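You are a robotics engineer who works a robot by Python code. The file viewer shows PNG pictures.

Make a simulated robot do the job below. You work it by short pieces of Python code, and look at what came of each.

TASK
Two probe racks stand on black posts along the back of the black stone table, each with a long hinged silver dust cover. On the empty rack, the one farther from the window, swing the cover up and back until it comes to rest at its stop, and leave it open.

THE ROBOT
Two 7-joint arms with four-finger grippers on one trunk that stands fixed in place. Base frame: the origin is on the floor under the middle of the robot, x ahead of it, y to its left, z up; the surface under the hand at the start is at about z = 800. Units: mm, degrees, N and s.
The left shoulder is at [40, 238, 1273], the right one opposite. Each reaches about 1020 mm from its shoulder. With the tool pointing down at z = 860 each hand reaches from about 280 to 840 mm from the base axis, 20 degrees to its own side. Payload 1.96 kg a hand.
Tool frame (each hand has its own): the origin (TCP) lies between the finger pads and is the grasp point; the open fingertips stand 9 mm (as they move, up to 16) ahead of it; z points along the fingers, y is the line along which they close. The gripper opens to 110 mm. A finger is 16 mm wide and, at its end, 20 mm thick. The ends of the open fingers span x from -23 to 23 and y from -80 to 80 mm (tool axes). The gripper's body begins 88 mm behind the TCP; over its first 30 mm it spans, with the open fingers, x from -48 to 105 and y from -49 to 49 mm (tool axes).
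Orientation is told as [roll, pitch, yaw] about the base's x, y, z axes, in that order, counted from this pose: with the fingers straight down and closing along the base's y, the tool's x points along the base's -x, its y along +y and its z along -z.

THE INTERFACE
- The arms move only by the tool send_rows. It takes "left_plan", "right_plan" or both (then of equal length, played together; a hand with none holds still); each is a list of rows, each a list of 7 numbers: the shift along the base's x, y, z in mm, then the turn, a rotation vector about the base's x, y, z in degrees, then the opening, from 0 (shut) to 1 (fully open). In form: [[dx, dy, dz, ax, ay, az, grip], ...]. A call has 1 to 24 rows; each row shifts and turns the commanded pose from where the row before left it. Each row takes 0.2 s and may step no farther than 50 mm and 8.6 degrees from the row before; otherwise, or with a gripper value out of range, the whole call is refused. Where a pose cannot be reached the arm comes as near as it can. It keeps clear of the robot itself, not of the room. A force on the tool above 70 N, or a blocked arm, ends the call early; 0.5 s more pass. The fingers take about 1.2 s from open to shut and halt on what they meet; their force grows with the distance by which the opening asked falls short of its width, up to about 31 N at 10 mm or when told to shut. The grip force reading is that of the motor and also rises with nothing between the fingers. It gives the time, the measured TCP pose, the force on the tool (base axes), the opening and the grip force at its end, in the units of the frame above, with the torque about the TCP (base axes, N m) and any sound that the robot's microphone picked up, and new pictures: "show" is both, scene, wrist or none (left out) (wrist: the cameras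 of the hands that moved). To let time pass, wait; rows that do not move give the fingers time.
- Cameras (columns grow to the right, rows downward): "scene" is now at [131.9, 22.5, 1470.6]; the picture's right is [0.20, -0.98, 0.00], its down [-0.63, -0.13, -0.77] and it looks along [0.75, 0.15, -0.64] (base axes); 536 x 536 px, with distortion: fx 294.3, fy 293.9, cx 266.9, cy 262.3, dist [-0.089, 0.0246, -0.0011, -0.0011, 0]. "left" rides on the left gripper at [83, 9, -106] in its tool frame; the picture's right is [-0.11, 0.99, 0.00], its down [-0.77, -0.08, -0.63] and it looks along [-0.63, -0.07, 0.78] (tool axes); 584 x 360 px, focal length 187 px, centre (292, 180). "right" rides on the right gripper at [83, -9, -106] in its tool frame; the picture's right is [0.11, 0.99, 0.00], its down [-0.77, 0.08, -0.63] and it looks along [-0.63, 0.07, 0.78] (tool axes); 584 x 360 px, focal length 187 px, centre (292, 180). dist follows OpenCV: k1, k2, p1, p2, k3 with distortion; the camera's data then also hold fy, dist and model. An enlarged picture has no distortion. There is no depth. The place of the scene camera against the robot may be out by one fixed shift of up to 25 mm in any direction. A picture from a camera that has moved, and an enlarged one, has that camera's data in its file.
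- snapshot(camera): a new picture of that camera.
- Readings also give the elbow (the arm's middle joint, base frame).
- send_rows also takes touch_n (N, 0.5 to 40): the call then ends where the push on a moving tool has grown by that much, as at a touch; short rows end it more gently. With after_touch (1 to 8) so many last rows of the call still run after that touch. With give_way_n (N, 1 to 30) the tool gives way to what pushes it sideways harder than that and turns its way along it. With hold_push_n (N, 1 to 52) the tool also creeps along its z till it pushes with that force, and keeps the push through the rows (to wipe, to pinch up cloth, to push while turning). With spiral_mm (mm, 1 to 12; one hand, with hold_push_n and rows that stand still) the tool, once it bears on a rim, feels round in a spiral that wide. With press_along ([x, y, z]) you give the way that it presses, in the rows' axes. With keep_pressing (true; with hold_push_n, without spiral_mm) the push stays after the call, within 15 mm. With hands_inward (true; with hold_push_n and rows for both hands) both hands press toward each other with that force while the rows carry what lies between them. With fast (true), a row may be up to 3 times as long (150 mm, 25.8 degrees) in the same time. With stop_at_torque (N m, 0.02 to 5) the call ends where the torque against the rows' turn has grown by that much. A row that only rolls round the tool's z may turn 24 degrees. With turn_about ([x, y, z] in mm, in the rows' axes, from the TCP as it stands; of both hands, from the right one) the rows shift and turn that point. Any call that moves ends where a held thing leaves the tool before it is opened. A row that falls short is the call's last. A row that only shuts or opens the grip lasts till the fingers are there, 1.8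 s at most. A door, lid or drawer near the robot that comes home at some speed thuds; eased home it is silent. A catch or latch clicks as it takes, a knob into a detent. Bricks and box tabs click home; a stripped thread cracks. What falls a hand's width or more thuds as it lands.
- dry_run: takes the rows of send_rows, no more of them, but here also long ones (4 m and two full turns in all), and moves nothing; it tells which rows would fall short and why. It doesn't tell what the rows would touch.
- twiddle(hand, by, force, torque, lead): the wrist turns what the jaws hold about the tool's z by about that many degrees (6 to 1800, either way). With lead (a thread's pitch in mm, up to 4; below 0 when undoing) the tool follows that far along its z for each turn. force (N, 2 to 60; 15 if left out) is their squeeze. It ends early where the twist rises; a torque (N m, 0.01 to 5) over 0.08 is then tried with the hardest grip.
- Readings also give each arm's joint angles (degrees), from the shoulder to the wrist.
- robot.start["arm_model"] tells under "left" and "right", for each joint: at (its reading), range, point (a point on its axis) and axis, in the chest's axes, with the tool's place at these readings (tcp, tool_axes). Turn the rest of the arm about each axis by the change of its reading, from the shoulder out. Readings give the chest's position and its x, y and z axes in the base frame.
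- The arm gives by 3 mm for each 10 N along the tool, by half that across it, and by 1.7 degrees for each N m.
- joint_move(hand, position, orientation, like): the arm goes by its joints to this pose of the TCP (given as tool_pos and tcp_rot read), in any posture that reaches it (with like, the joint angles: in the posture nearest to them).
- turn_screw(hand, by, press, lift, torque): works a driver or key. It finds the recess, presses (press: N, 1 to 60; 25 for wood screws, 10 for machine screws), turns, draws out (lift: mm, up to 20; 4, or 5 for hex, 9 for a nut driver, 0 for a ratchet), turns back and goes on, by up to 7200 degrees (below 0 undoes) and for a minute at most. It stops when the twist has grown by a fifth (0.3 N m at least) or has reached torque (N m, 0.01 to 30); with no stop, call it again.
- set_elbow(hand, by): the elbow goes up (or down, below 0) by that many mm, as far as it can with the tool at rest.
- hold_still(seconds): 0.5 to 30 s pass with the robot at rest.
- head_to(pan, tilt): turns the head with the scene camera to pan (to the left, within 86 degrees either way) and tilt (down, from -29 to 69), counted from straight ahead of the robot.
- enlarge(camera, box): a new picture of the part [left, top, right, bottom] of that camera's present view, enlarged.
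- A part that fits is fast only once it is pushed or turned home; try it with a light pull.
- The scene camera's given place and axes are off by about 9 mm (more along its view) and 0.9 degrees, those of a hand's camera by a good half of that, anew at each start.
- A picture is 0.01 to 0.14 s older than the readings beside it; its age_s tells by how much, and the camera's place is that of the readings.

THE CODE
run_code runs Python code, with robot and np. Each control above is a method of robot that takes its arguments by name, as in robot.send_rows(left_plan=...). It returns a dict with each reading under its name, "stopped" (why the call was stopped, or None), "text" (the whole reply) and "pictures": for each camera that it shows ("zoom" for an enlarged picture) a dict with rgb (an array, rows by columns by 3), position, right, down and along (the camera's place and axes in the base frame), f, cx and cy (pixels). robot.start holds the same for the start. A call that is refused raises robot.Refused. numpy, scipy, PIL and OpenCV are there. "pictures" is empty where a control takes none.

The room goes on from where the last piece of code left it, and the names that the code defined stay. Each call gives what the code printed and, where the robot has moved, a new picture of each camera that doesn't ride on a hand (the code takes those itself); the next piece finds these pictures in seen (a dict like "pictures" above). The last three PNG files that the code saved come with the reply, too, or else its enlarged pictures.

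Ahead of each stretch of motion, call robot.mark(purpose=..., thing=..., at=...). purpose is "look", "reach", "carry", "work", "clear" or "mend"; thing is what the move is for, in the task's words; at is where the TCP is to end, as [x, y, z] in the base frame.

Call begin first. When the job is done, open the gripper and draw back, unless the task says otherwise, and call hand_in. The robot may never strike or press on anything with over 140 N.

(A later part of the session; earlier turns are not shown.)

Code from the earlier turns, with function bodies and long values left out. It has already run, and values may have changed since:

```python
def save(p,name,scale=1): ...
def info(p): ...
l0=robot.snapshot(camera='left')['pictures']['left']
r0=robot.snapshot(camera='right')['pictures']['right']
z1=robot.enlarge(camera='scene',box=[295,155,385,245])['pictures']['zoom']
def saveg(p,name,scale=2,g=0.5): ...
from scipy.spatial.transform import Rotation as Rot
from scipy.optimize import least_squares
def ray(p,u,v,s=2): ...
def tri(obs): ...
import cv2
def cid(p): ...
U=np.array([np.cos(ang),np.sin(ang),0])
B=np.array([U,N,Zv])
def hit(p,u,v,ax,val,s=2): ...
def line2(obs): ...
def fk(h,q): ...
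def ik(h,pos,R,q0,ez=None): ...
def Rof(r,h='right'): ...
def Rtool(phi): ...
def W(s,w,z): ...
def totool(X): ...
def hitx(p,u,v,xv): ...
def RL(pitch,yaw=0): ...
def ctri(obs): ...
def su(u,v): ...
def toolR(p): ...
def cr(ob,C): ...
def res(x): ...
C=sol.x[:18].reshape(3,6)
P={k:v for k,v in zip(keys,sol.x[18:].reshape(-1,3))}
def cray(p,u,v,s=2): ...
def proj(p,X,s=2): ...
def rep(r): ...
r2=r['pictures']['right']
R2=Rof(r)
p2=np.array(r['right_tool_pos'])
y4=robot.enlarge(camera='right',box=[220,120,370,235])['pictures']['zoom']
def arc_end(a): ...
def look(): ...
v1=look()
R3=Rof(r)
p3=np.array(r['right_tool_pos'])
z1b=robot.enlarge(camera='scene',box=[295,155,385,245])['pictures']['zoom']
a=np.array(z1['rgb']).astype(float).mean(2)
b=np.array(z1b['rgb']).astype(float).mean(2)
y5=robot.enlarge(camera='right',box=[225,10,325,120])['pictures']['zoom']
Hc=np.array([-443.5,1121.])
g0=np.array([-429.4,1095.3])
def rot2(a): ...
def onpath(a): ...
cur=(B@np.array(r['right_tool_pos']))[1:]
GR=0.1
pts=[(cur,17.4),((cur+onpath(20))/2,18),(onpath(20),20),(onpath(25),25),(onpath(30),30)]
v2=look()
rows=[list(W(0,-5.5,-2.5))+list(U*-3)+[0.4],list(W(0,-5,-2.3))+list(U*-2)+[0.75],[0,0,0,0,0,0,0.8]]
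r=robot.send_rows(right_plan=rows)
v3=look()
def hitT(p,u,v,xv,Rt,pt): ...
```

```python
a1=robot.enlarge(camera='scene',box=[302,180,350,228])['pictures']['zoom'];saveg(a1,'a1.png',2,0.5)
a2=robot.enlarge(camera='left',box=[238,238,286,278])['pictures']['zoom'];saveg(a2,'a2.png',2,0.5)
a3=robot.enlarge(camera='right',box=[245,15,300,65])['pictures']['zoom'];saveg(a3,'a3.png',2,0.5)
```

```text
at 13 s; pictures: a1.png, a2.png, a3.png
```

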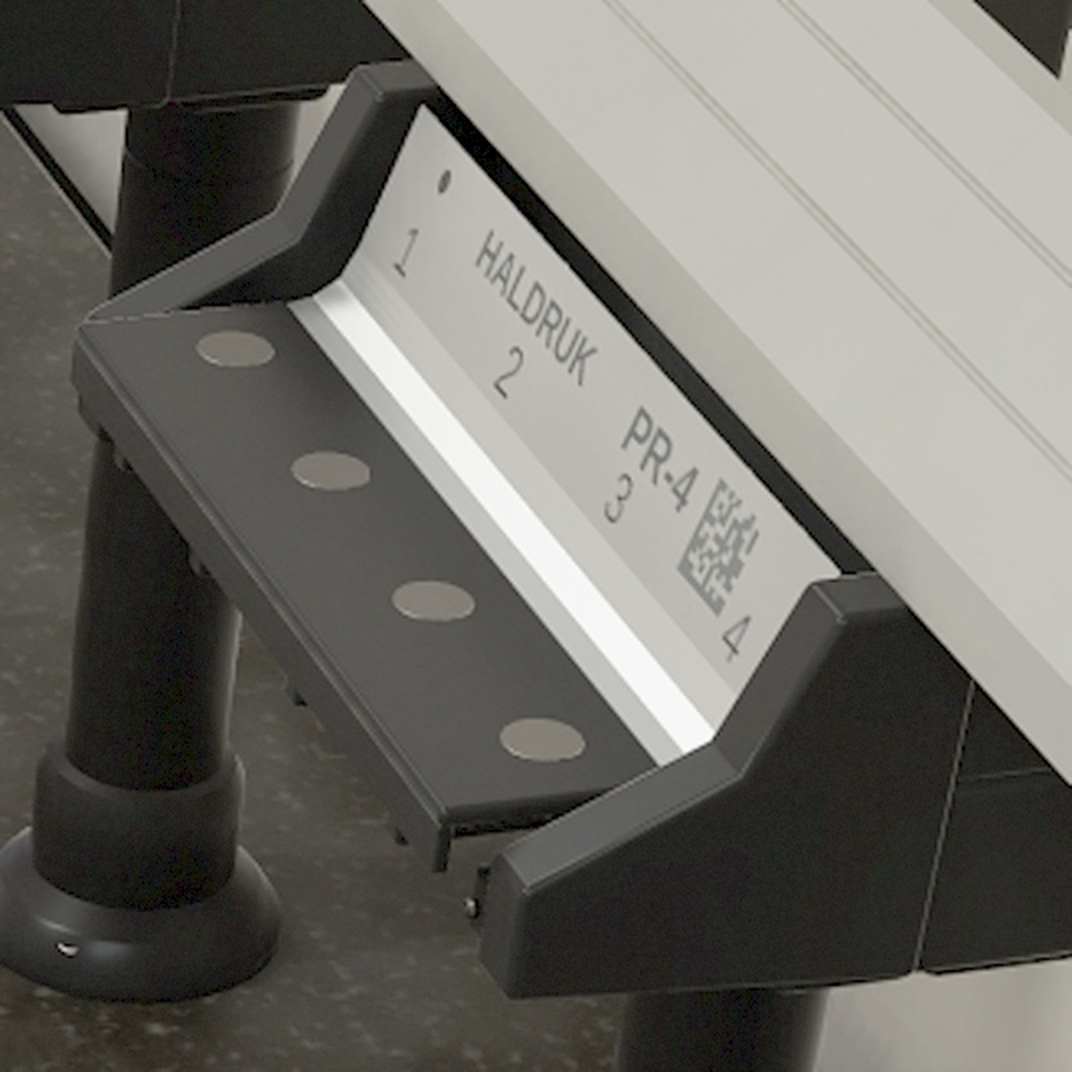

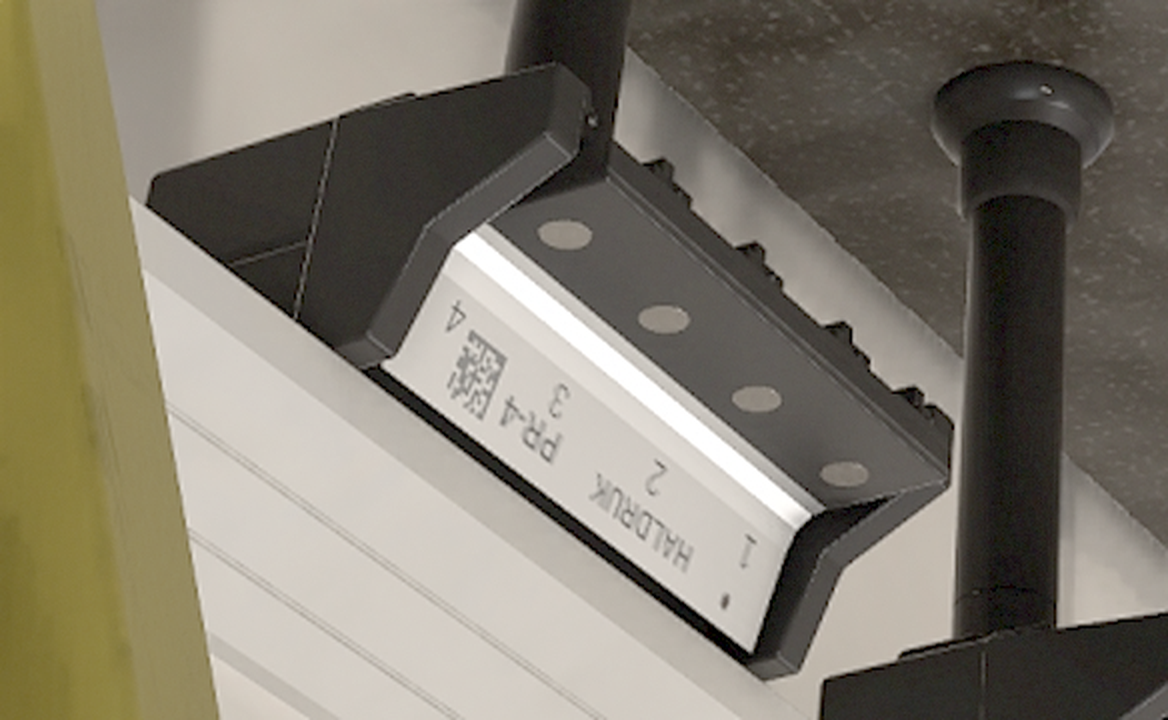

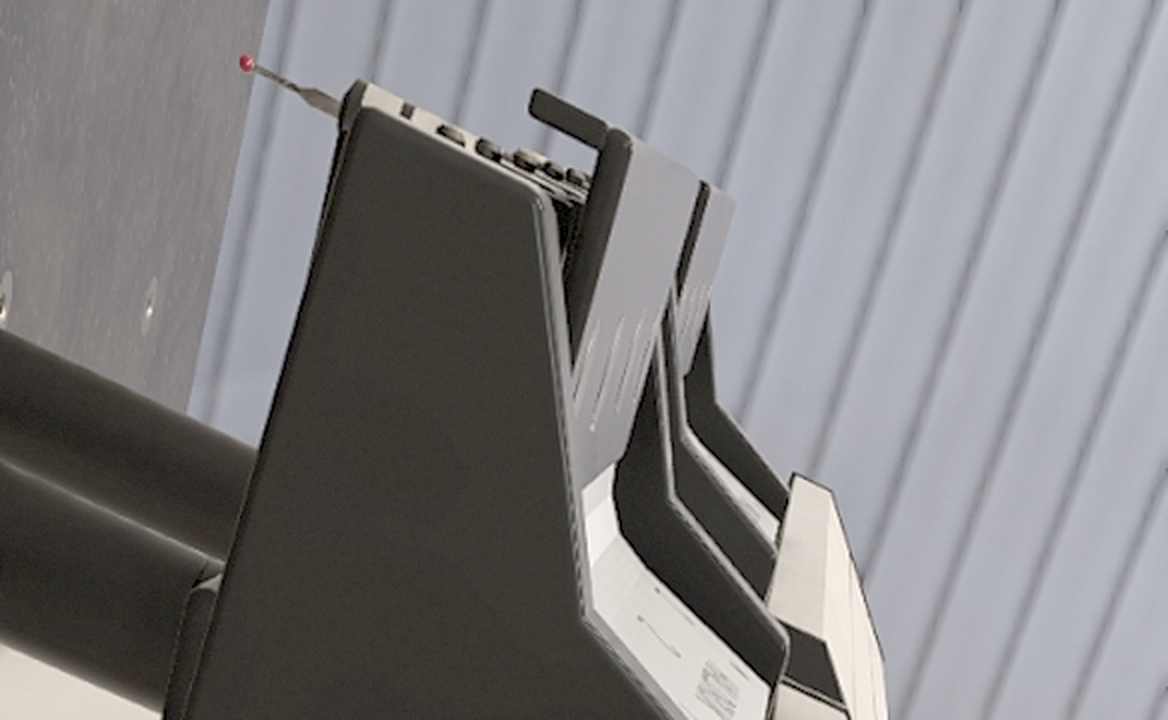

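```python
FF={'flapTFnear':[(a1,445,812),(a2,608,176),(a3,629,135)],
'flapTFfar':[(a1,80,325),(a2,948,483),(a3,700,180)],
'lipBnear':[(a1,437,871),(a3,535,89)],
'stripFar':[(a1,287,303),(a2,815,518),(a3,615,462)],
'chFB':[(a1,512,997),(a2,555,63),(a3,362,106)],
'chFU':[(a1,525,892),(a2,545,130),(a3,541,195)],
'chKnee':[(a1,742,778),(a2,428,228),(a3,583,618)],
'chTop':[(a1,845,618),(a2,365,335)],
'labelTop':[(a1,424,105),(a2,755,655)],
'pin':[(a1,471,908),(a2,593,120),(a3,450,135)],
'farKnee':[(a1,298,240),(a2,822,555),(a3,670,497)]}
for k,o in FF.items(): print(k,*ctri(o))
sf=ctri(FF['flapTFnear'])[0][0]
print([hit(a3,*q,0,sf) for q in [(535,89),(529,113),(600,150),(610,127),(632,138),(566,285),(572,365)]])
print('forks',[hit(a2,*q,1,-358) for q in [(645,165),(665,158),(690,205),(738,247),(758,243),(828,325),(850,323),(920,387)]])
print('forks',[hit(a1,*q,1,-358) for q in [(485,868),(400,843),(297,705),(200,572),(120,465)]])
A=np.array(v2[2]['rgb']).astype(np.float32).mean(2);Bq=np.array(v3[2]['rgb']).astype(np.float32).mean(2)
for nm,(x0,y0,x1,y1_) in {'block':(125,95,200,160),'prism far':(60,85,125,150),'module':(20,190,130,300),'prism groove':(200,230,270,290)}.items():
    print(nm,cv2.phaseCorrelate(A[y0:y1_,x0:x1].copy(),Bq[y0:y1_,x0:x1].copy(),cv2.createHanningWindow((x1-x0,y1_-y0),cv2.CV_32F)))
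```

```text
flapTFnear [ 801.3 -349.7 1050.4] [0.4, 1.4, 1.1]
flapTFfar [ 943.8 -350.  1051.1] [0.6, 1.3, 1.3]
lipBnear [ 800.9 -350.1 1042.3] [0.4, 0.4]
stripFar [ 942.8 -383.1 1051.3] [1.0, 0.7, 0.4]
chFB [ 787.4 -356.4 1029.9] [0.3, 1.1, 0.8]
chFU [ 787.4 -356.2 1045.7] [0.3, 1.1, 1.0]
chKnee [ 789.  -384.4 1058.5] [0.4, 0.9, 1.0]
chTop [ 790.  -395.6 1078.5] [0.4, 0.4]
labelTop [ 955.7 -405.6 1073.5] [0.2, 0.2]
pin [ 801.4 -355.5 1035.6] [0.2, 1.1, 1.1]
farKnee [ 946.7 -384.2 1059.1] [0.2, 0.8, 0.8]
[array([ 801.3, -350.4, 1042.6]), array([ 801.3, -352.2, 1042.5]), array([ 801.3, -352.2, 1049.2]), array([ 801.3, -350.4, 1049.5]), array([ 801.3, -350.4, 1051.6]), array([ 801.3, -362.5, 1049.3]), array([ 801.3, -367.9, 1051.6])]
forks [array([ 825.8, -358. , 1031.2]), array([ 832.7, -358. , 1025.8]), array([ 843.9, -358. , 1031.1]), array([ 863.7, -358. , 1030.8]), array([ 871.3, -358. , 1026. ]), array([ 902.5, -358. , 1030.2]), array([ 911.7, -358. , 1025.2]), array([ 944.2, -358. , 1025.3])]
forks [array([ 803.8, -358. , 1039.8]), array([ 830. , -358. , 1028.4]), array([ 868.7, -358. , 1028.2]), array([ 907.6, -358. , 1028.5]), array([ 941.6, -358. , 1028.3])]
block ((4.080018341659056, 0.6181952224704332), 0.8988069060996726)
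prism far ((2.922867640994916, 0.8025349050391526), 0.7831541068024106)
module ((3.299056228725796, 0.6544334760836108), 0.9694260260793898)
prism groove ((1.0271329326719112, -0.9684840719718473), 0.584104479904528)
at 13 s; pictures: none, as the robot has not moved
```

```python
def RY(psi,phi=0):
    return Rot.from_rotvec(U*np.radians(phi)).as_matrix()@Rot.from_rotvec([0,0,-np.radians(psi)]).as_matrix()@Rtool(0)
def seg(pa,Ra,pb,Rb,n,ga,gb=None,ease=True):
    gb=ga if gb is None else gb
    rv=np.degrees(Rot.from_matrix(Rb@Ra.T).as_rotvec());d=pb-pa
    w=np.ones(n)
    if ease and n>=4: w[0]=w[-1]=0.55
    w/=w.sum();c=np.cumsum(w)
    return [[float(x) for x in np.r_[d*f,rv*f,ga+(gb-ga)*t]] for f,t in zip(w,c)]
pc=np.array(r['right_tool_pos']);Rc=Rof(r);q=np.array(r['right_joint angles'])
print('W88',[hitT(v3[0],*u,23,Rc,pc) for u in [(452,275),(452,300),(450,360),(447,450),(442,580),(385,268),(722,300),(778,303)]])
Rt=RY(32)
way=[(W(628,-391,1107),Rt),(W(700,-320,1100),Rt),(W(850,-325,1075),Rt),(W(855,-365,1125),Rt)]
rows=[];pa,Ra=pc,Rc
for pb,Rb in way:
    q,e=ik('right',pb,Rb,q);pts=fk('right',q)[2];print(q,round(e,1),B@pts[3],B@pts[5])
    rows+=seg(pa,Ra,pb,Rb,1,0.8);pa,Ra=pb,Rb
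print(robot.dry_run(right_plan=rows)['text'])
for t in np.linspace(0,1,6):
    pp=pc+(way[0][0]-pc)*t;RR=Rot.from_rotvec(Rot.from_matrix(Rt@Rc.T).as_rotvec()*t).as_matrix()@Rc
    print(t,[RR.T@(P[k]-pp) for k in ('FB','BB','TF')])
```

```text
W88 [array([ 23. , -44.6,   4.9]), array([ 23. , -40.7, -10.1]), array([ 23. , -34.2, -36.7]), array([ 23. , -28.1, -62. ]), array([ 23. , -22.9, -83.8]), array([ 23. , -65.5,   5.4]), array([23. , 44.3,  4.7]), array([23. , 64.6,  6.2])]
[  70.3   25.4  -89.8  107.    15.3 -108.3 -142.7] 0.0 [ 222.8 -541.3 1133.6] [ 434.8 -270.3 1107. ]
[  71.3   12.3  -90.3   92.1   15.  -106.1 -142.8] 0.0 [ 287.5 -463.8 1131.6] [ 506.8 -199.3 1100. ]
[  76.1   -5.7  -98.3   47.1    7.3  -73.9 -143.2] 0.0 [ 352.3 -340.6 1163.2] [ 656.8 -204.3 1075. ]
[  80.4   -1.7  -97.3   50.3   10.2  -71.5 -147. ] 0.0 [ 349.6 -373.6 1195. ] [ 661.8 -244.3 1125. ]
every row is in reach
0.0 [array([ 28.8, -15.9, -16.7]), array([-13.3, -27.8, -17.4]), array([-15.4,  17. , -17.3])]
0.2 [array([ 18.7, -20.2, -25.5]), array([-23.8, -29.8, -21.3]), array([-23.5,  15. , -21.7])]
0.4 [array([  6.7, -23.7, -32.3]), array([-35.5, -30.9, -23. ]), array([-32.9,  13.8, -24.2])]
0.6000000000000001 [array([ -6.8, -26.3, -36.5]), array([-48. , -31.1, -22.4]), array([-43.2,  13.4, -24.7])]
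0.8 [array([-21.4, -27.8, -38.1]), array([-60.9, -30.2, -19.3]), array([-54. ,  14. , -22.9])]
1.0 [array([-36.4, -28. , -37. ]), array([-73.6, -28. , -13.7]), array([-64.8,  15.6, -18.9])]
at 13 s; pictures: scene
```

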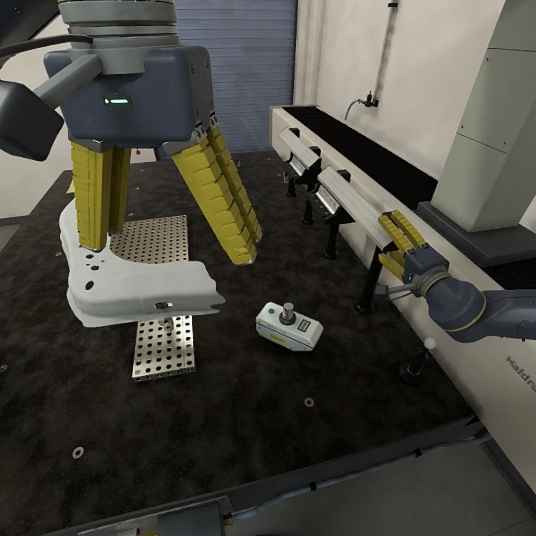

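```python
pt=W(642,-391,1103)
robot.mark(purpose='reach',thing='dust cover of the empty rack',at=[float(x) for x in pt])
r=robot.send_rows(right_plan=seg(pc,Rc,pt,Rt,7,0.8,0.65));rep(r)
if r['stopped'] is None and np.linalg.norm(r['right_force'])<4:
    robot.mark(purpose='work',thing='dust cover of the empty rack',at=[float(x) for x in W(642,-383,1131)])
    rows=[list(W(0,0,5))+[0,0,0,0.65]]*2+[list(W(0,1.6,3.6))+[0,0,0,0.65]]*5
    r=robot.send_rows(right_plan=rows,touch_n=18);rep(r)
v4=look()
```

```text
stop None | tcp [ 640.7 -392.2 1103.2] phi 0.1 F [ 0.2 -0.4  0.6] T [0.0, -0.01, 0.02] w 71.4 2.7 elb [ 234.7 -538.3 1159.8] [74.2, 24.4, -94.8, 104.3, 17.4, -107.2, -138.5] []
stop stopped in row 7 (right hand): the force on the tool changed by as much as was asked; the commanded pose now lies on the row's line, as far along as the tool got | tcp [ 640.8 -389.2 1117.1] phi -0.1 F [-0.6 -3.5 -4.2] T [-0.04, -0.01, 0.04] w 73.4 4.3 elb [ 236.7 -540.2 1162.8] [75.0, 24.3, -93.7, 105.2, 19.0, -108.1, -139.7] []
at 17 s; pictures: scene, ra.png, rb.png, rc.png
```

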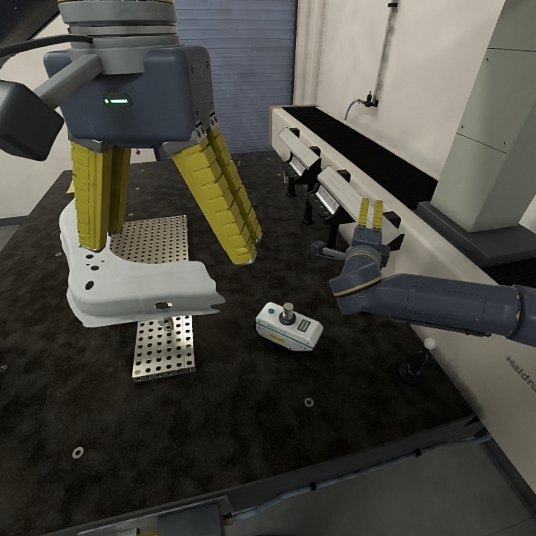

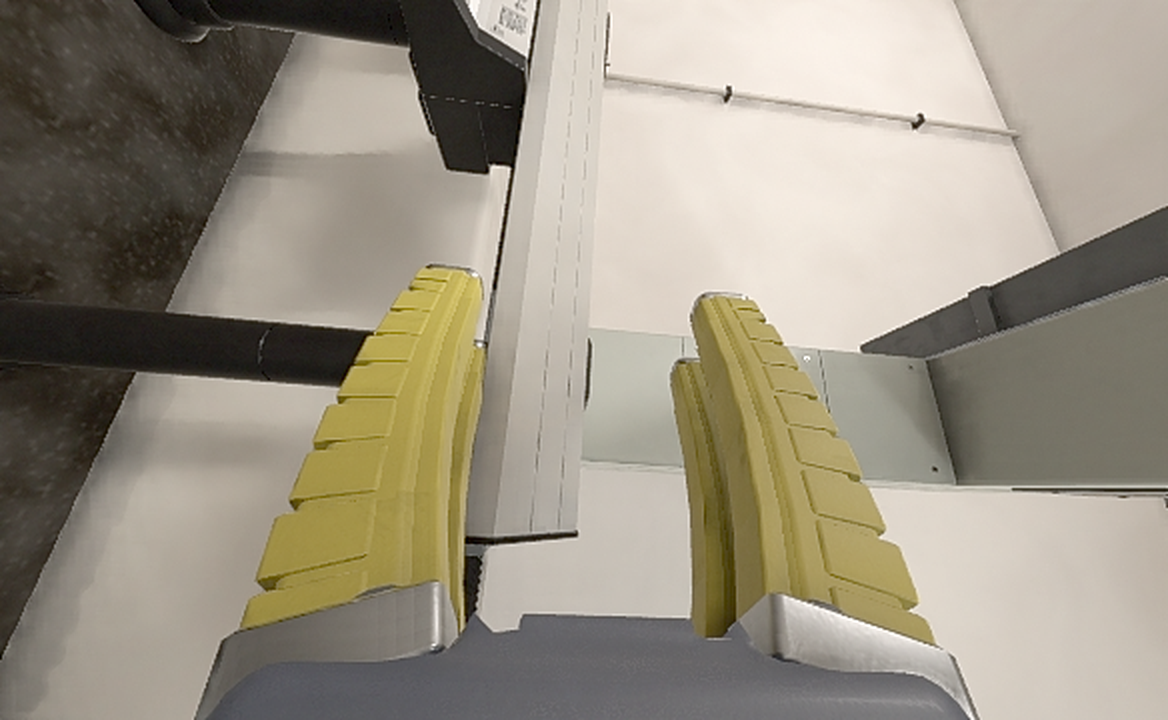

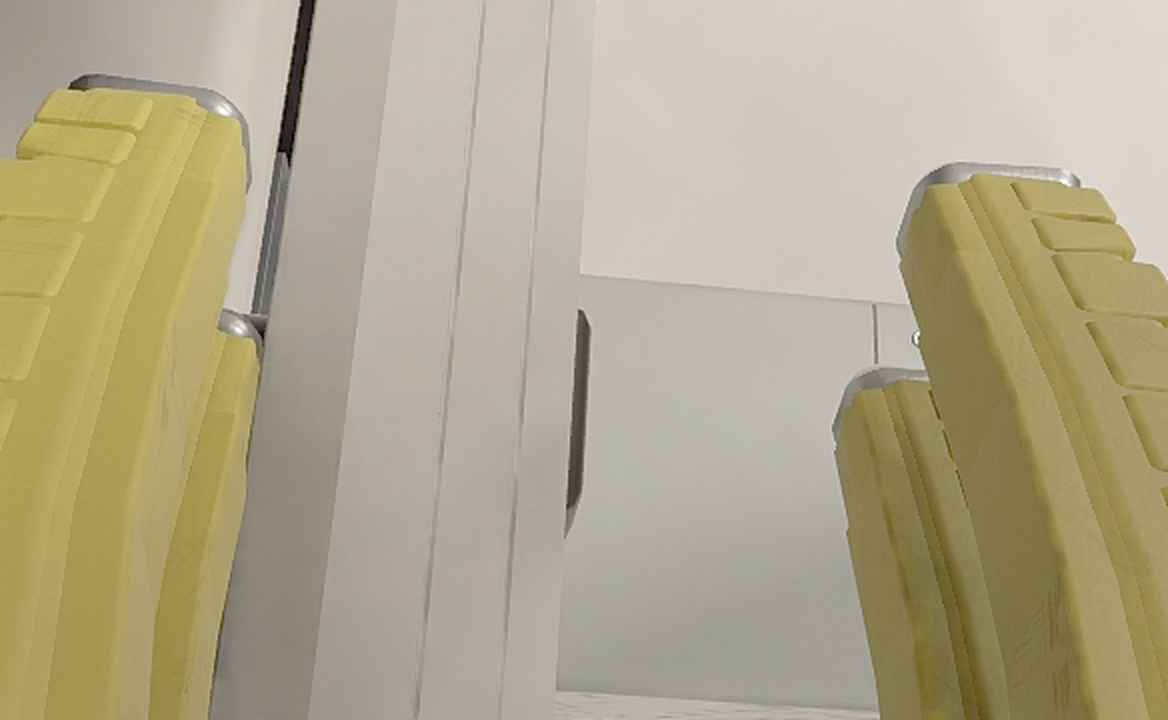

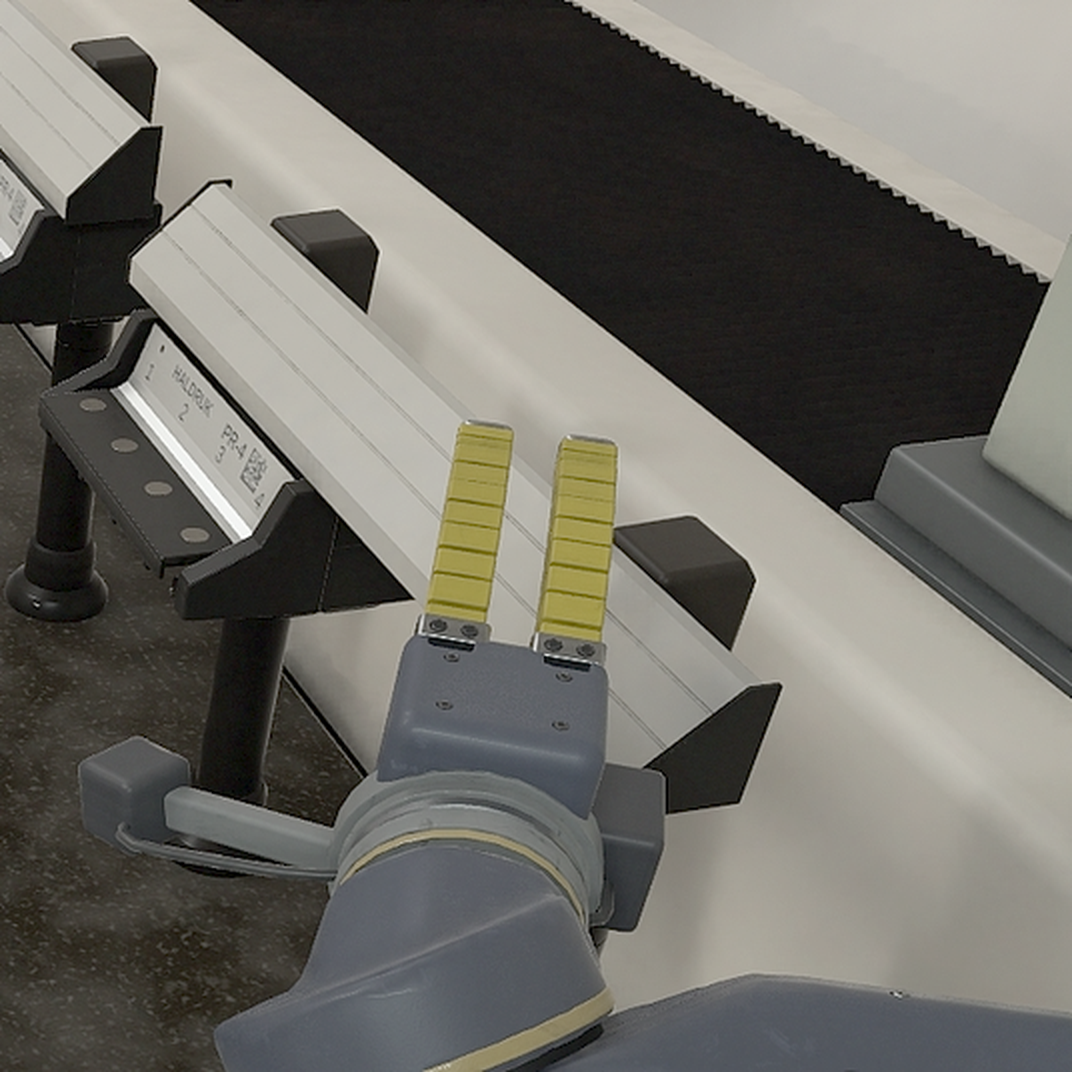

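```python
print('scanner top',ctri([su(288,305),(l0,545,350),(r0,701,341)]))
pc=B@np.array(r['right_tool_pos']);Rc=Rof(r)
P0,P1,P2,P3=pc,np.array([650,-320,1085.]),np.array([740,-300,1072.]),np.array([860,-314,1069.])
n=11;ts=np.linspace(0,1,n+1);ts=0.5*ts+0.5*(3*ts**2-2*ts**3)
pts=[(1-t)**3*P0+3*t*(1-t)**2*P1+3*t*t*(1-t)*P2+t**3*P3 for t in ts]
rv=np.degrees(Rot.from_matrix(Rt@Rc.T).as_rotvec());print(rv)
GR=0.56
rows=[list(B.T@(b-a))+list(rv/n)+[0.66 if i<3 else GR] for i,(a,b) in enumerate(zip(pts,pts[1:]))]
print(robot.dry_run(right_plan=rows)['text'])
robot.mark(purpose='reach',thing='dust cover of the empty rack',at=[float(x) for x in W(860,-335,1069)])
r=robot.send_rows(right_plan=rows);rep(r)
def look():
    a=robot.snapshot(camera='right')['pictures']['right'];saveg(a,'ra.png',2,0.6)
    b=robot.enlarge(camera='left',box=[232,232,292,282])['pictures']['zoom'];saveg(b,'rb.png',2,0.5)
    c=robot.enlarge(camera='scene',box=[288,166,352,230])['pictures']['zoom'];saveg(c,'rc.png',2,0.55)
    return a,b,c
v5=look()
```

```text
scanner top (array([ 595.1, -193.5,  938.4]), [2.1, 0.9, 1.2])
[ 0.1 -0.4 -0.3]
every row is in reach
stop None | tcp [ 858.9 -316.8 1069. ] phi 0.4 F [-0.6 -0.2 -0.2] T [0.02, -0.03, 0.02] w 62.7 2.5 elb [ 358.2 -313.3 1166.3] [76.9, -9.1, -103.0, 41.5, 9.3, -71.9, -140.3] []
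at 20 s; pictures: scene, ra.png, rb.png, rc.png
```

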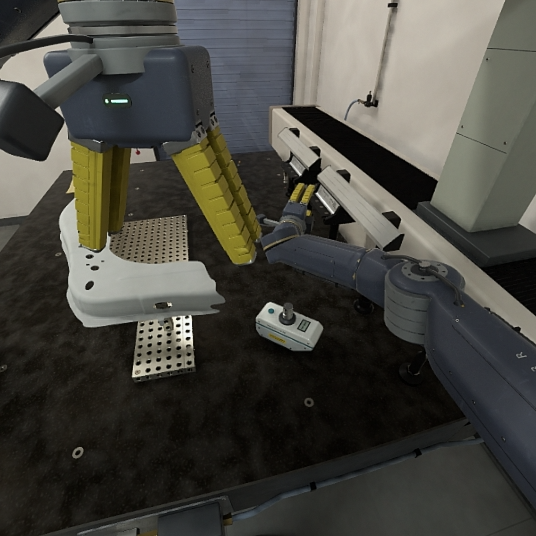

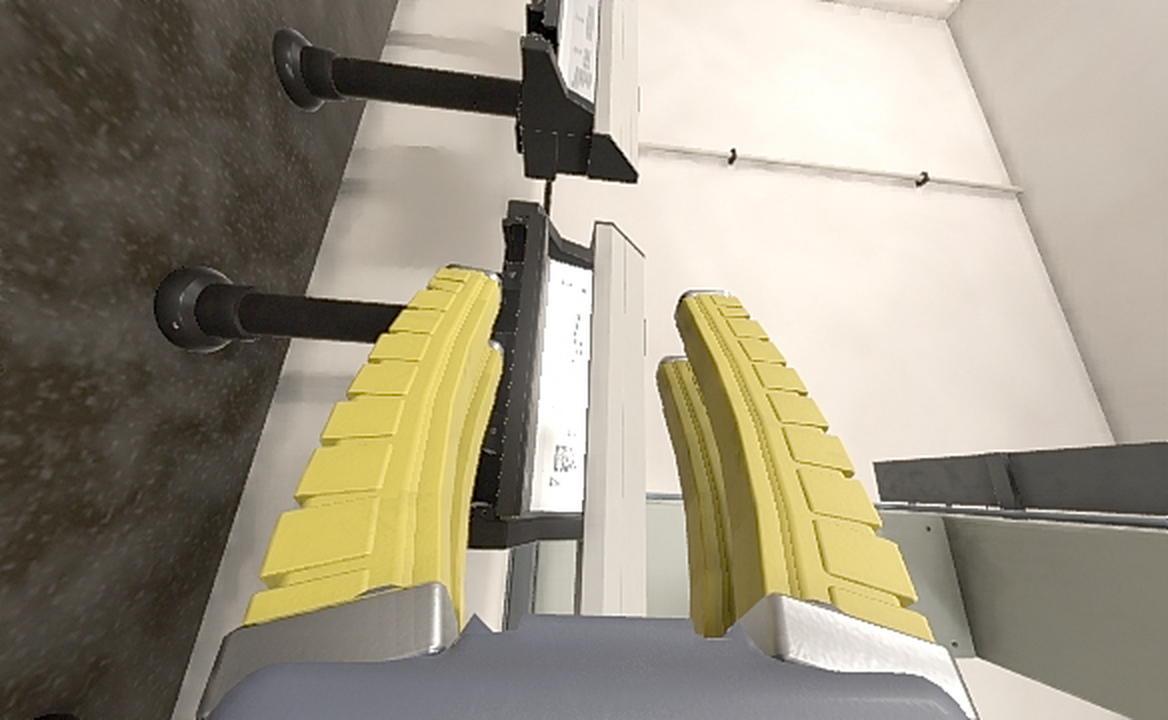

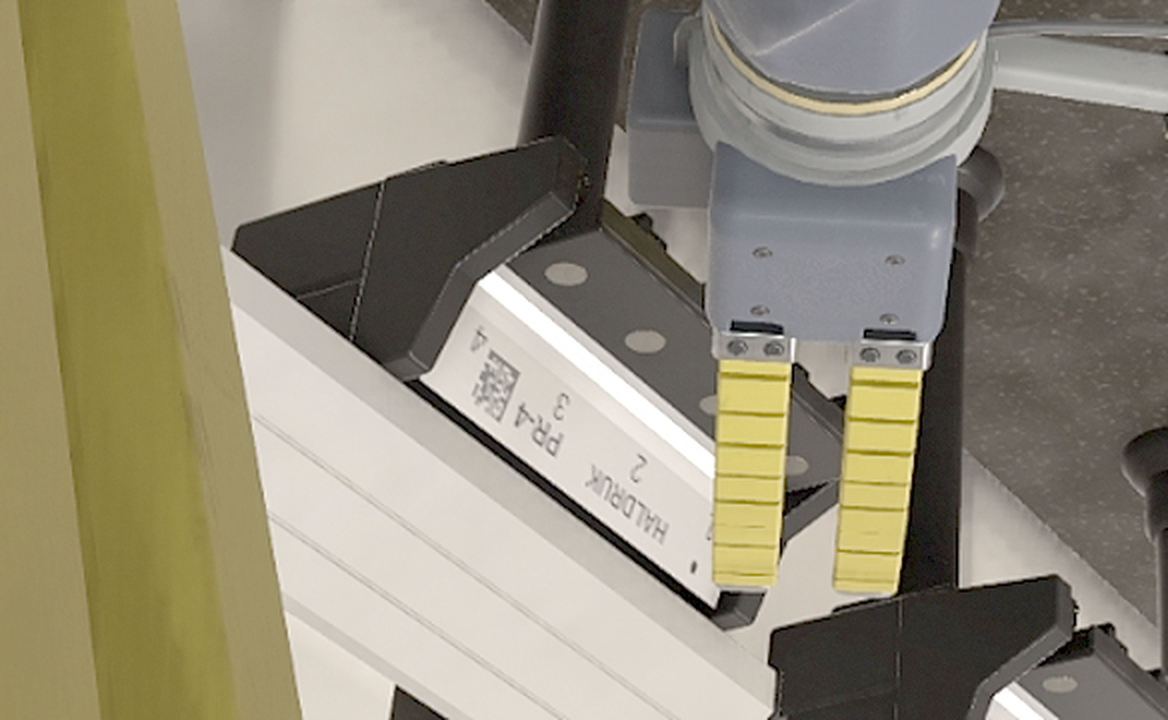

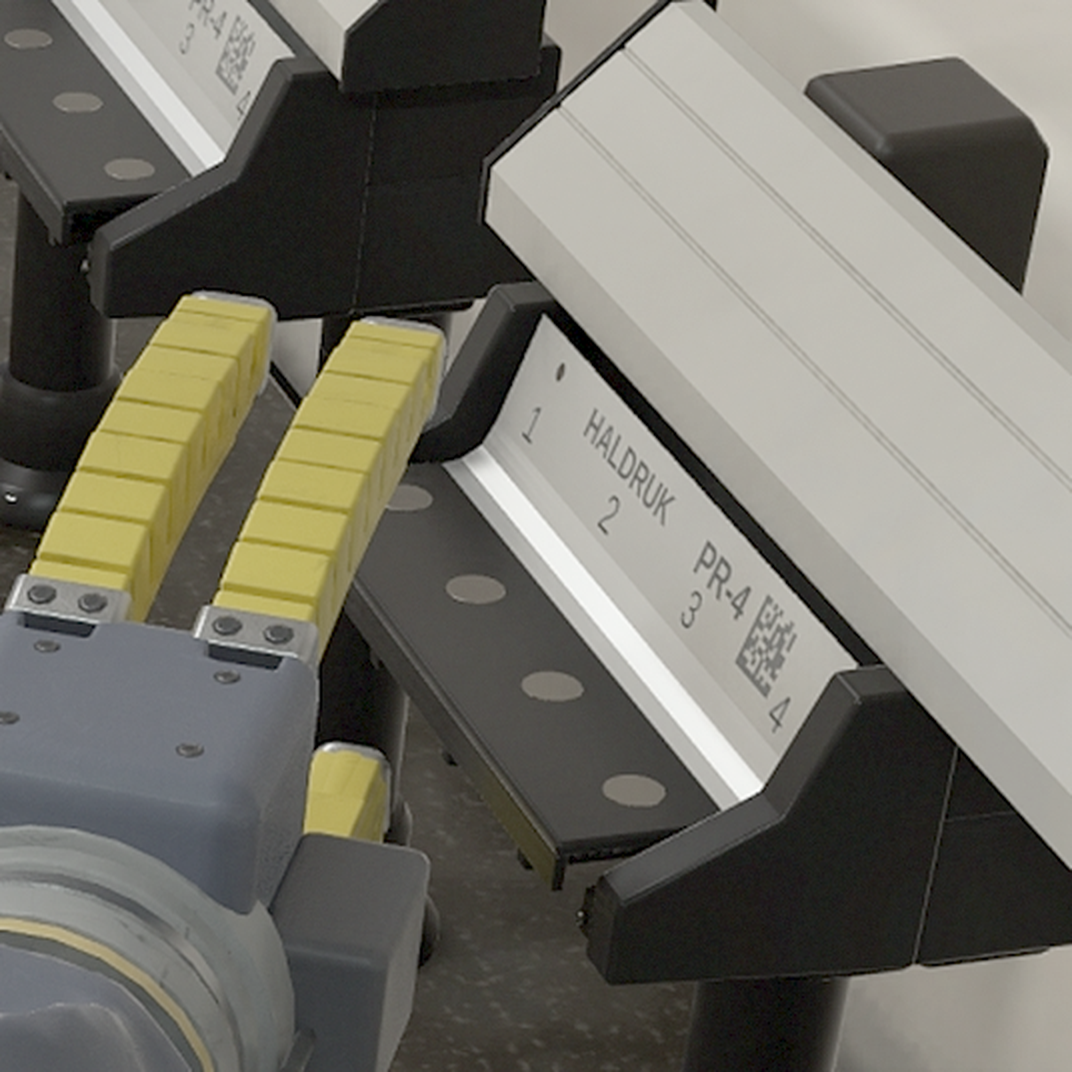

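```python
b1=robot.enlarge(camera='right',box=[215,150,305,280])['pictures']['zoom'];saveg(b1,'b1.png',2,0.45)
b2=robot.enlarge(camera='right',box=[215,90,305,190])['pictures']['zoom'];saveg(b2,'b2.png',2,0.45)
pc=np.array(r['right_tool_pos']);Rc=Rof(r)
for c in [(-23,-31.3,11),(-7,-31.3,11),(-23,50,14),(23,50,14)]:
    X=pc+Rc@c;print(c,B@X,proj(v5[2],X),proj(b1,X),proj(b2,X))
for X in [(801,-350.3,1042.5),(801,-350.3,1051.4),(944,-350.3,1042.5),(944,-350.3,1051.4),(787.4,-356.4,1029.9)]:
    print(X,proj(v5[2],W(*X)),proj(b1,W(*X)),proj(b2,W(*X)))
```

```text
(-23, -31.3, 11) [ 856.  -342.1 1037.6] [397.6 761.8] [531.4 208. ] [515.7 702.3]
(-7, -31.3, 11) [ 864.6 -328.5 1037.7] [311.5 747.1] [527.9 122.2] [511.1 590.8]
(-23, 50, 14) [ 858.1 -343.9 1118.9] [451.7 336.4] [1058.3  233.7] [1200.6  735.8]
(23, 50, 14) [ 882.7 -305.  1119.2] [191.1 297.5] [1161.3  -26.3] [1334.5  397.7]
(801, -350.3, 1042.5) [556.9 885.6] [528.8 605. ] [ 512.3 1218.4]
(801, -350.3, 1051.4) [563.2 840.7] [593.  607.4] [ 595.7 1221.6]
(944, -350.3, 1042.5) [282.  516.8] [ 617.8 -238.3] [628.  122.2]
(944, -350.3, 1051.4) [286.  474.8] [ 666.4 -233.4] [691.2 128.5]
(787.4, -356.4, 1029.9) [610.5 984.3] [431.8 702.7] [ 386.2 1345.5]
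at 20 s; pictures: b1.png, b2.png
```

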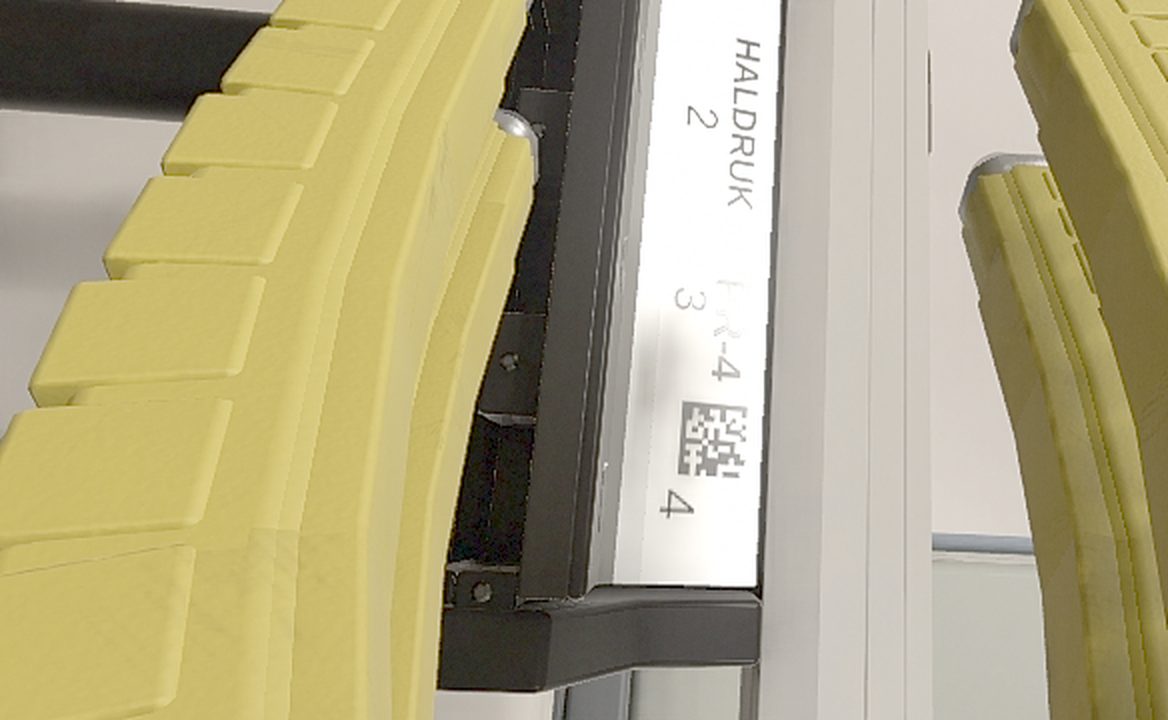

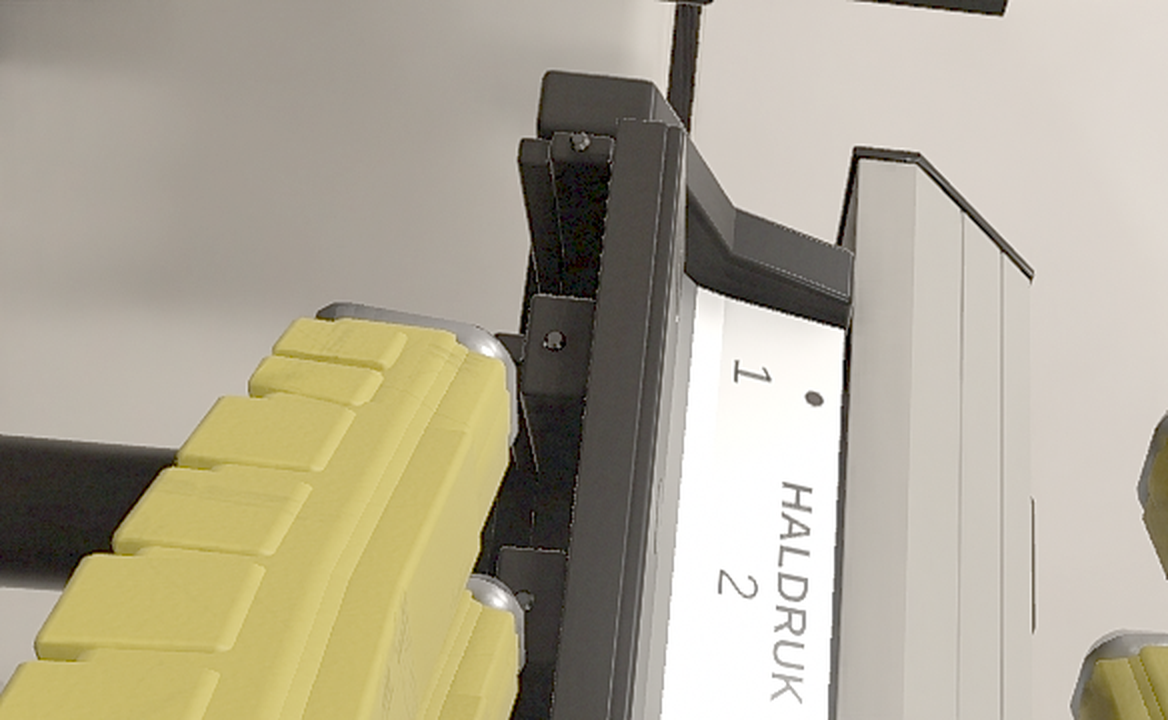

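```python
robot.mark(purpose='work',thing='dust cover of the empty rack',at=[float(x) for x in W(859,-336,1092)])
st_=[(-4.7,-0.3),(-4.8,-0.3),(-4.8,0),(-3.8,1.0),(-0.4,4),(0,4.6),(0,4.6),(0,4.6),(-0.5,4.6)]
r=robot.send_rows(right_plan=[list(W(0,a,b))+[0,0,0,GR] for a,b in st_],touch_n=6);rep(r)
v6=look()
b3=robot.enlarge(camera='right',box=[200,120,320,290])['pictures']['zoom'];saveg(b3,'ra.png',2,0.45)
```

```text
stop None | tcp [ 861.5 -335.2 1094.8] phi 0.4 F [-0.1  0.4 -1. ] T [0.0, 0.0, -0.02] w 62.7 2.5 elb [ 355.8 -334.1 1185.1] [79.0, -6.7, -101.9, 44.3, 10.6, -71.4, -142.3] []
at 22 s; pictures: scene, rb.png, rc.png, ra.png
```

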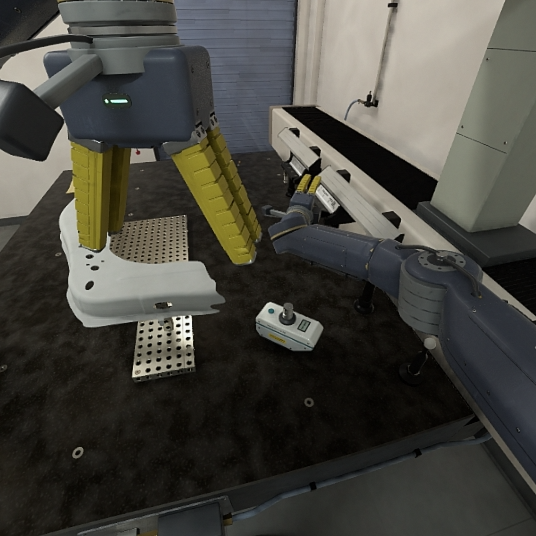

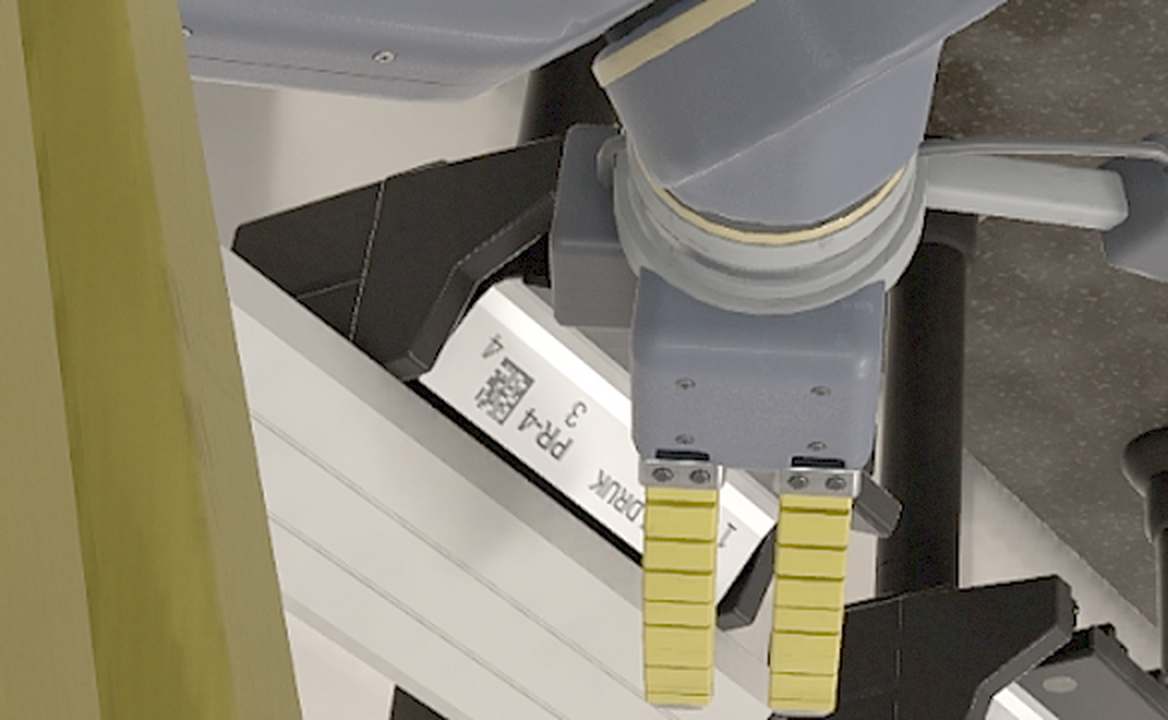

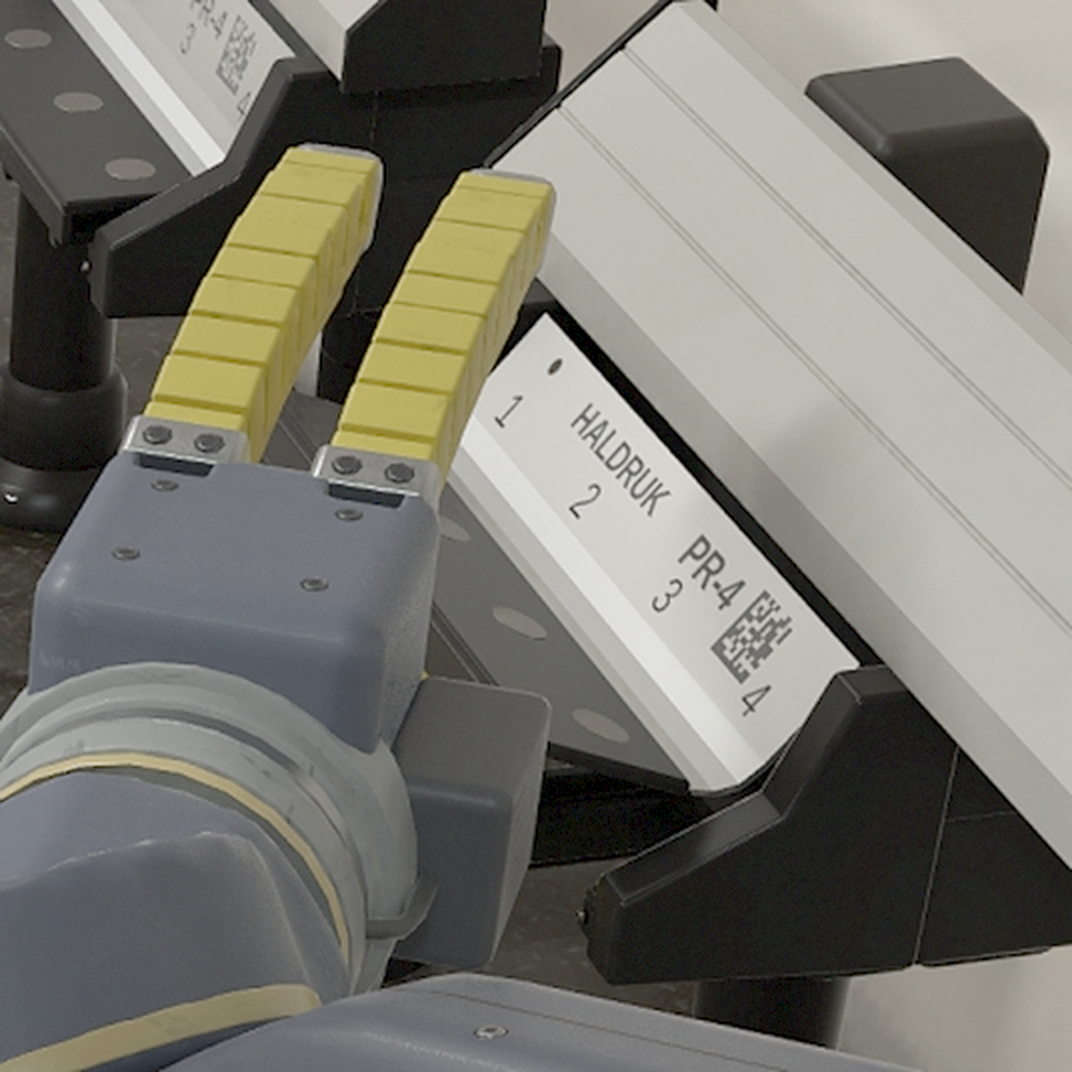

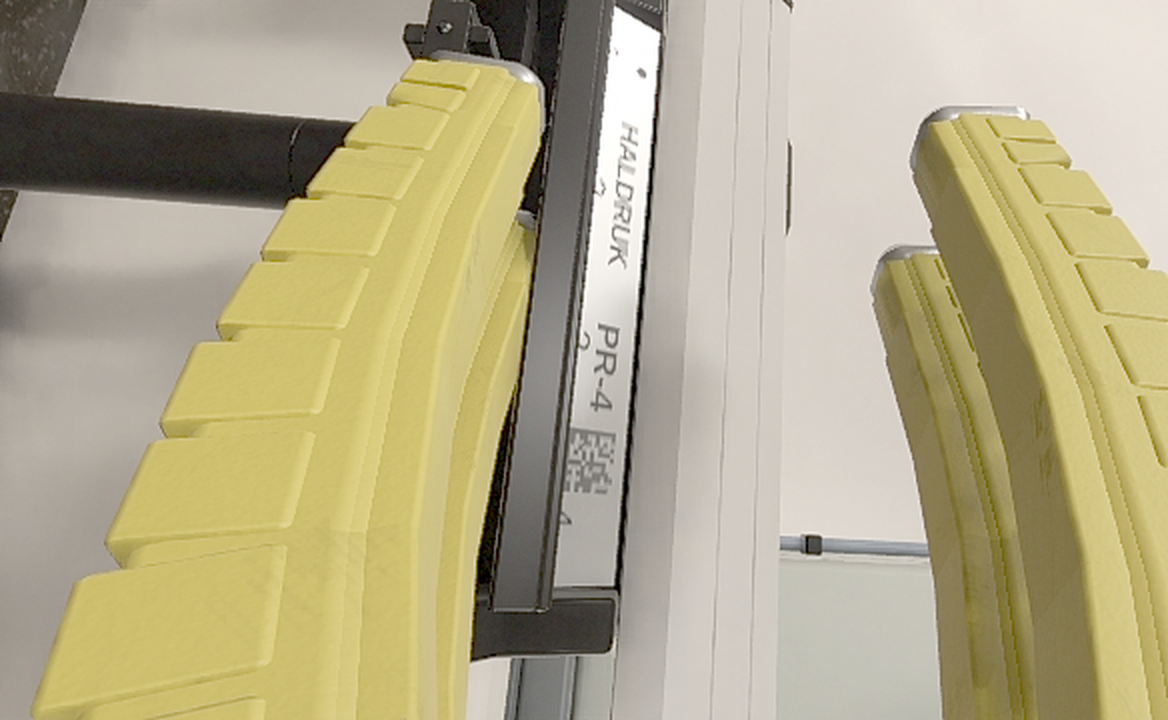

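```python
prs=[(817.5,(633,790),(601,725)),(855.4,(552,686),(519,622)),(943.5,(543,316),(546,314)),(817.5,(778,714),(757,700)),(855.4,(690,608),(666,596)),(893.8,(609,514),(586,502)),(931.5,(532,425),(509,412))]
A=np.array([hit(v5[2],*a,0,s)[1:] for s,a,b in prs]);Bb=np.array([hit(v6[2],*b,0,s)[1:] for s,a,b in prs])
print(A,Bb)
so=least_squares(lambda x:((A-x[:2])@rot2(x[2]).T+x[:2]-Bb).ravel(),[-400,1077,20]);print(so.x,so.fun)
print('lip',hit(b3,493,607,0,801.5),hit(b3,549,611,0,801.5))
pc=np.array(r['right_tool_pos']);Rc=Rof(r);print(B@(pc+Rc@[-23,-31.3,11]))
print('box',[Rc.T@(B.T@ctri(o)[0]-pc) for o in ([(v6[2],548,697),(v6[1],553,322)],[(v6[2],515,795),(v6[1],552,236)])])
```

```text
[[-370.3 1049.5]
 [-370.2 1049.9]
 [-399.7 1079.3]
 [-395.7 1061.3]
 [-395.1 1062.6]
 [-395.3 1062.4]
 [-394.8 1062.8]] [[-362.  1063.5]
 [-361.7 1063.9]
 [-399.9 1079.8]
 [-390.9 1064.8]
 [-389.7 1065.7]
 [-389.9 1065.6]
 [-389.3 1066.2]]
[-401.  1077.8   22.3] [ 0.1 -0.2 -0.2 -0.2 -0.5 -0.1  1.  -0.2 -0.1  0.3  0.   0.2 -0.3  0.1]
lip [ 801.5 -351.5 1063.2] [ 801.5 -348.8 1072.5]
[ 858.8 -360.5 1063.4]
box [array([ -45.4,   15.6, -103.3]), array([ -45.5,   12.2, -131.2])]
at 22 s; pictures: none, as the robot has not moved
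```

```python
Hc=np.array([-400.5,1078.5]);CT=np.array([-23,-31.3,11.])
def pose(al):
    rad=np.interp(al,[-20.7,5],[42.8,48]);ph=np.interp(al,[-20.7,20,52,118],[0.4,10,25,70])
    c=Hc+rad*np.array([np.cos(np.radians(al)),np.sin(np.radians(al))]);Rr=RY(32,ph)
    return W(858.8,*c)-Rr@CT,Rr
def arc(als):
    out=[]
    for a,b in zip(als,als[1:]): out+=seg(*pose(a),*pose(b),1,GR)
    return out
als=list(np.linspace(-20.7,15,8))+list(15+3*np.arange(1,18))
rows=arc(als);print(len(rows),als[-1],robot.dry_run(right_plan=rows)['text'])
robot.mark(purpose='work',thing='dust cover of the empty rack',at=[float(x) for x in pose(als[-1])[0]])
r=robot.send_rows(right_plan=rows,touch_n=3.5);rep(r)
def corner():
    c=(B@(np.array(r['right_tool_pos'])+Rof(r)@CT));d=c[1:]-Hc;print('corner',c,'rad',np.linalg.norm(d),'alpha',np.degrees(np.arctan2(d[1],d[0])))
corner()
def look():
    a=robot.snapshot(camera='right')['pictures']['right'];saveg(a,'ra.png',2,0.55)
    b=robot.enlarge(camera='left',box=[232,236,300,296])['pictures']['zoom'];saveg(b,'rb.png',2,0.5)
    c=robot.enlarge(camera='scene',box=[285,152,361,228])['pictures']['zoom'];saveg(c,'rc.png',2,0.55)
    return a,b,c
v7=look()
```

```text
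24 66 every row is in reach
stop stopped in row 15 (right hand): the force on the tool changed by as much as was asked; the commanded pose now lies on the row's line, as far along as the tool got | tcp [ 861.3 -341.2 1137.8] phi 15.7 F [ 0.   0.8 -1.7] T [0.08, -0.02, 0.0] w 62.6 4.1 elb [ 353.6 -366.3 1216.4] [83.1, -3.2, -95.0, 50.9, 21.6, -71.0, -142.2] []
corner [ 858.6 -357.3 1100.9] rad 48.64429092537798 alpha 27.40806549909347
at 25 s; pictures: scene, ra.png, rb.png, rc.png
```

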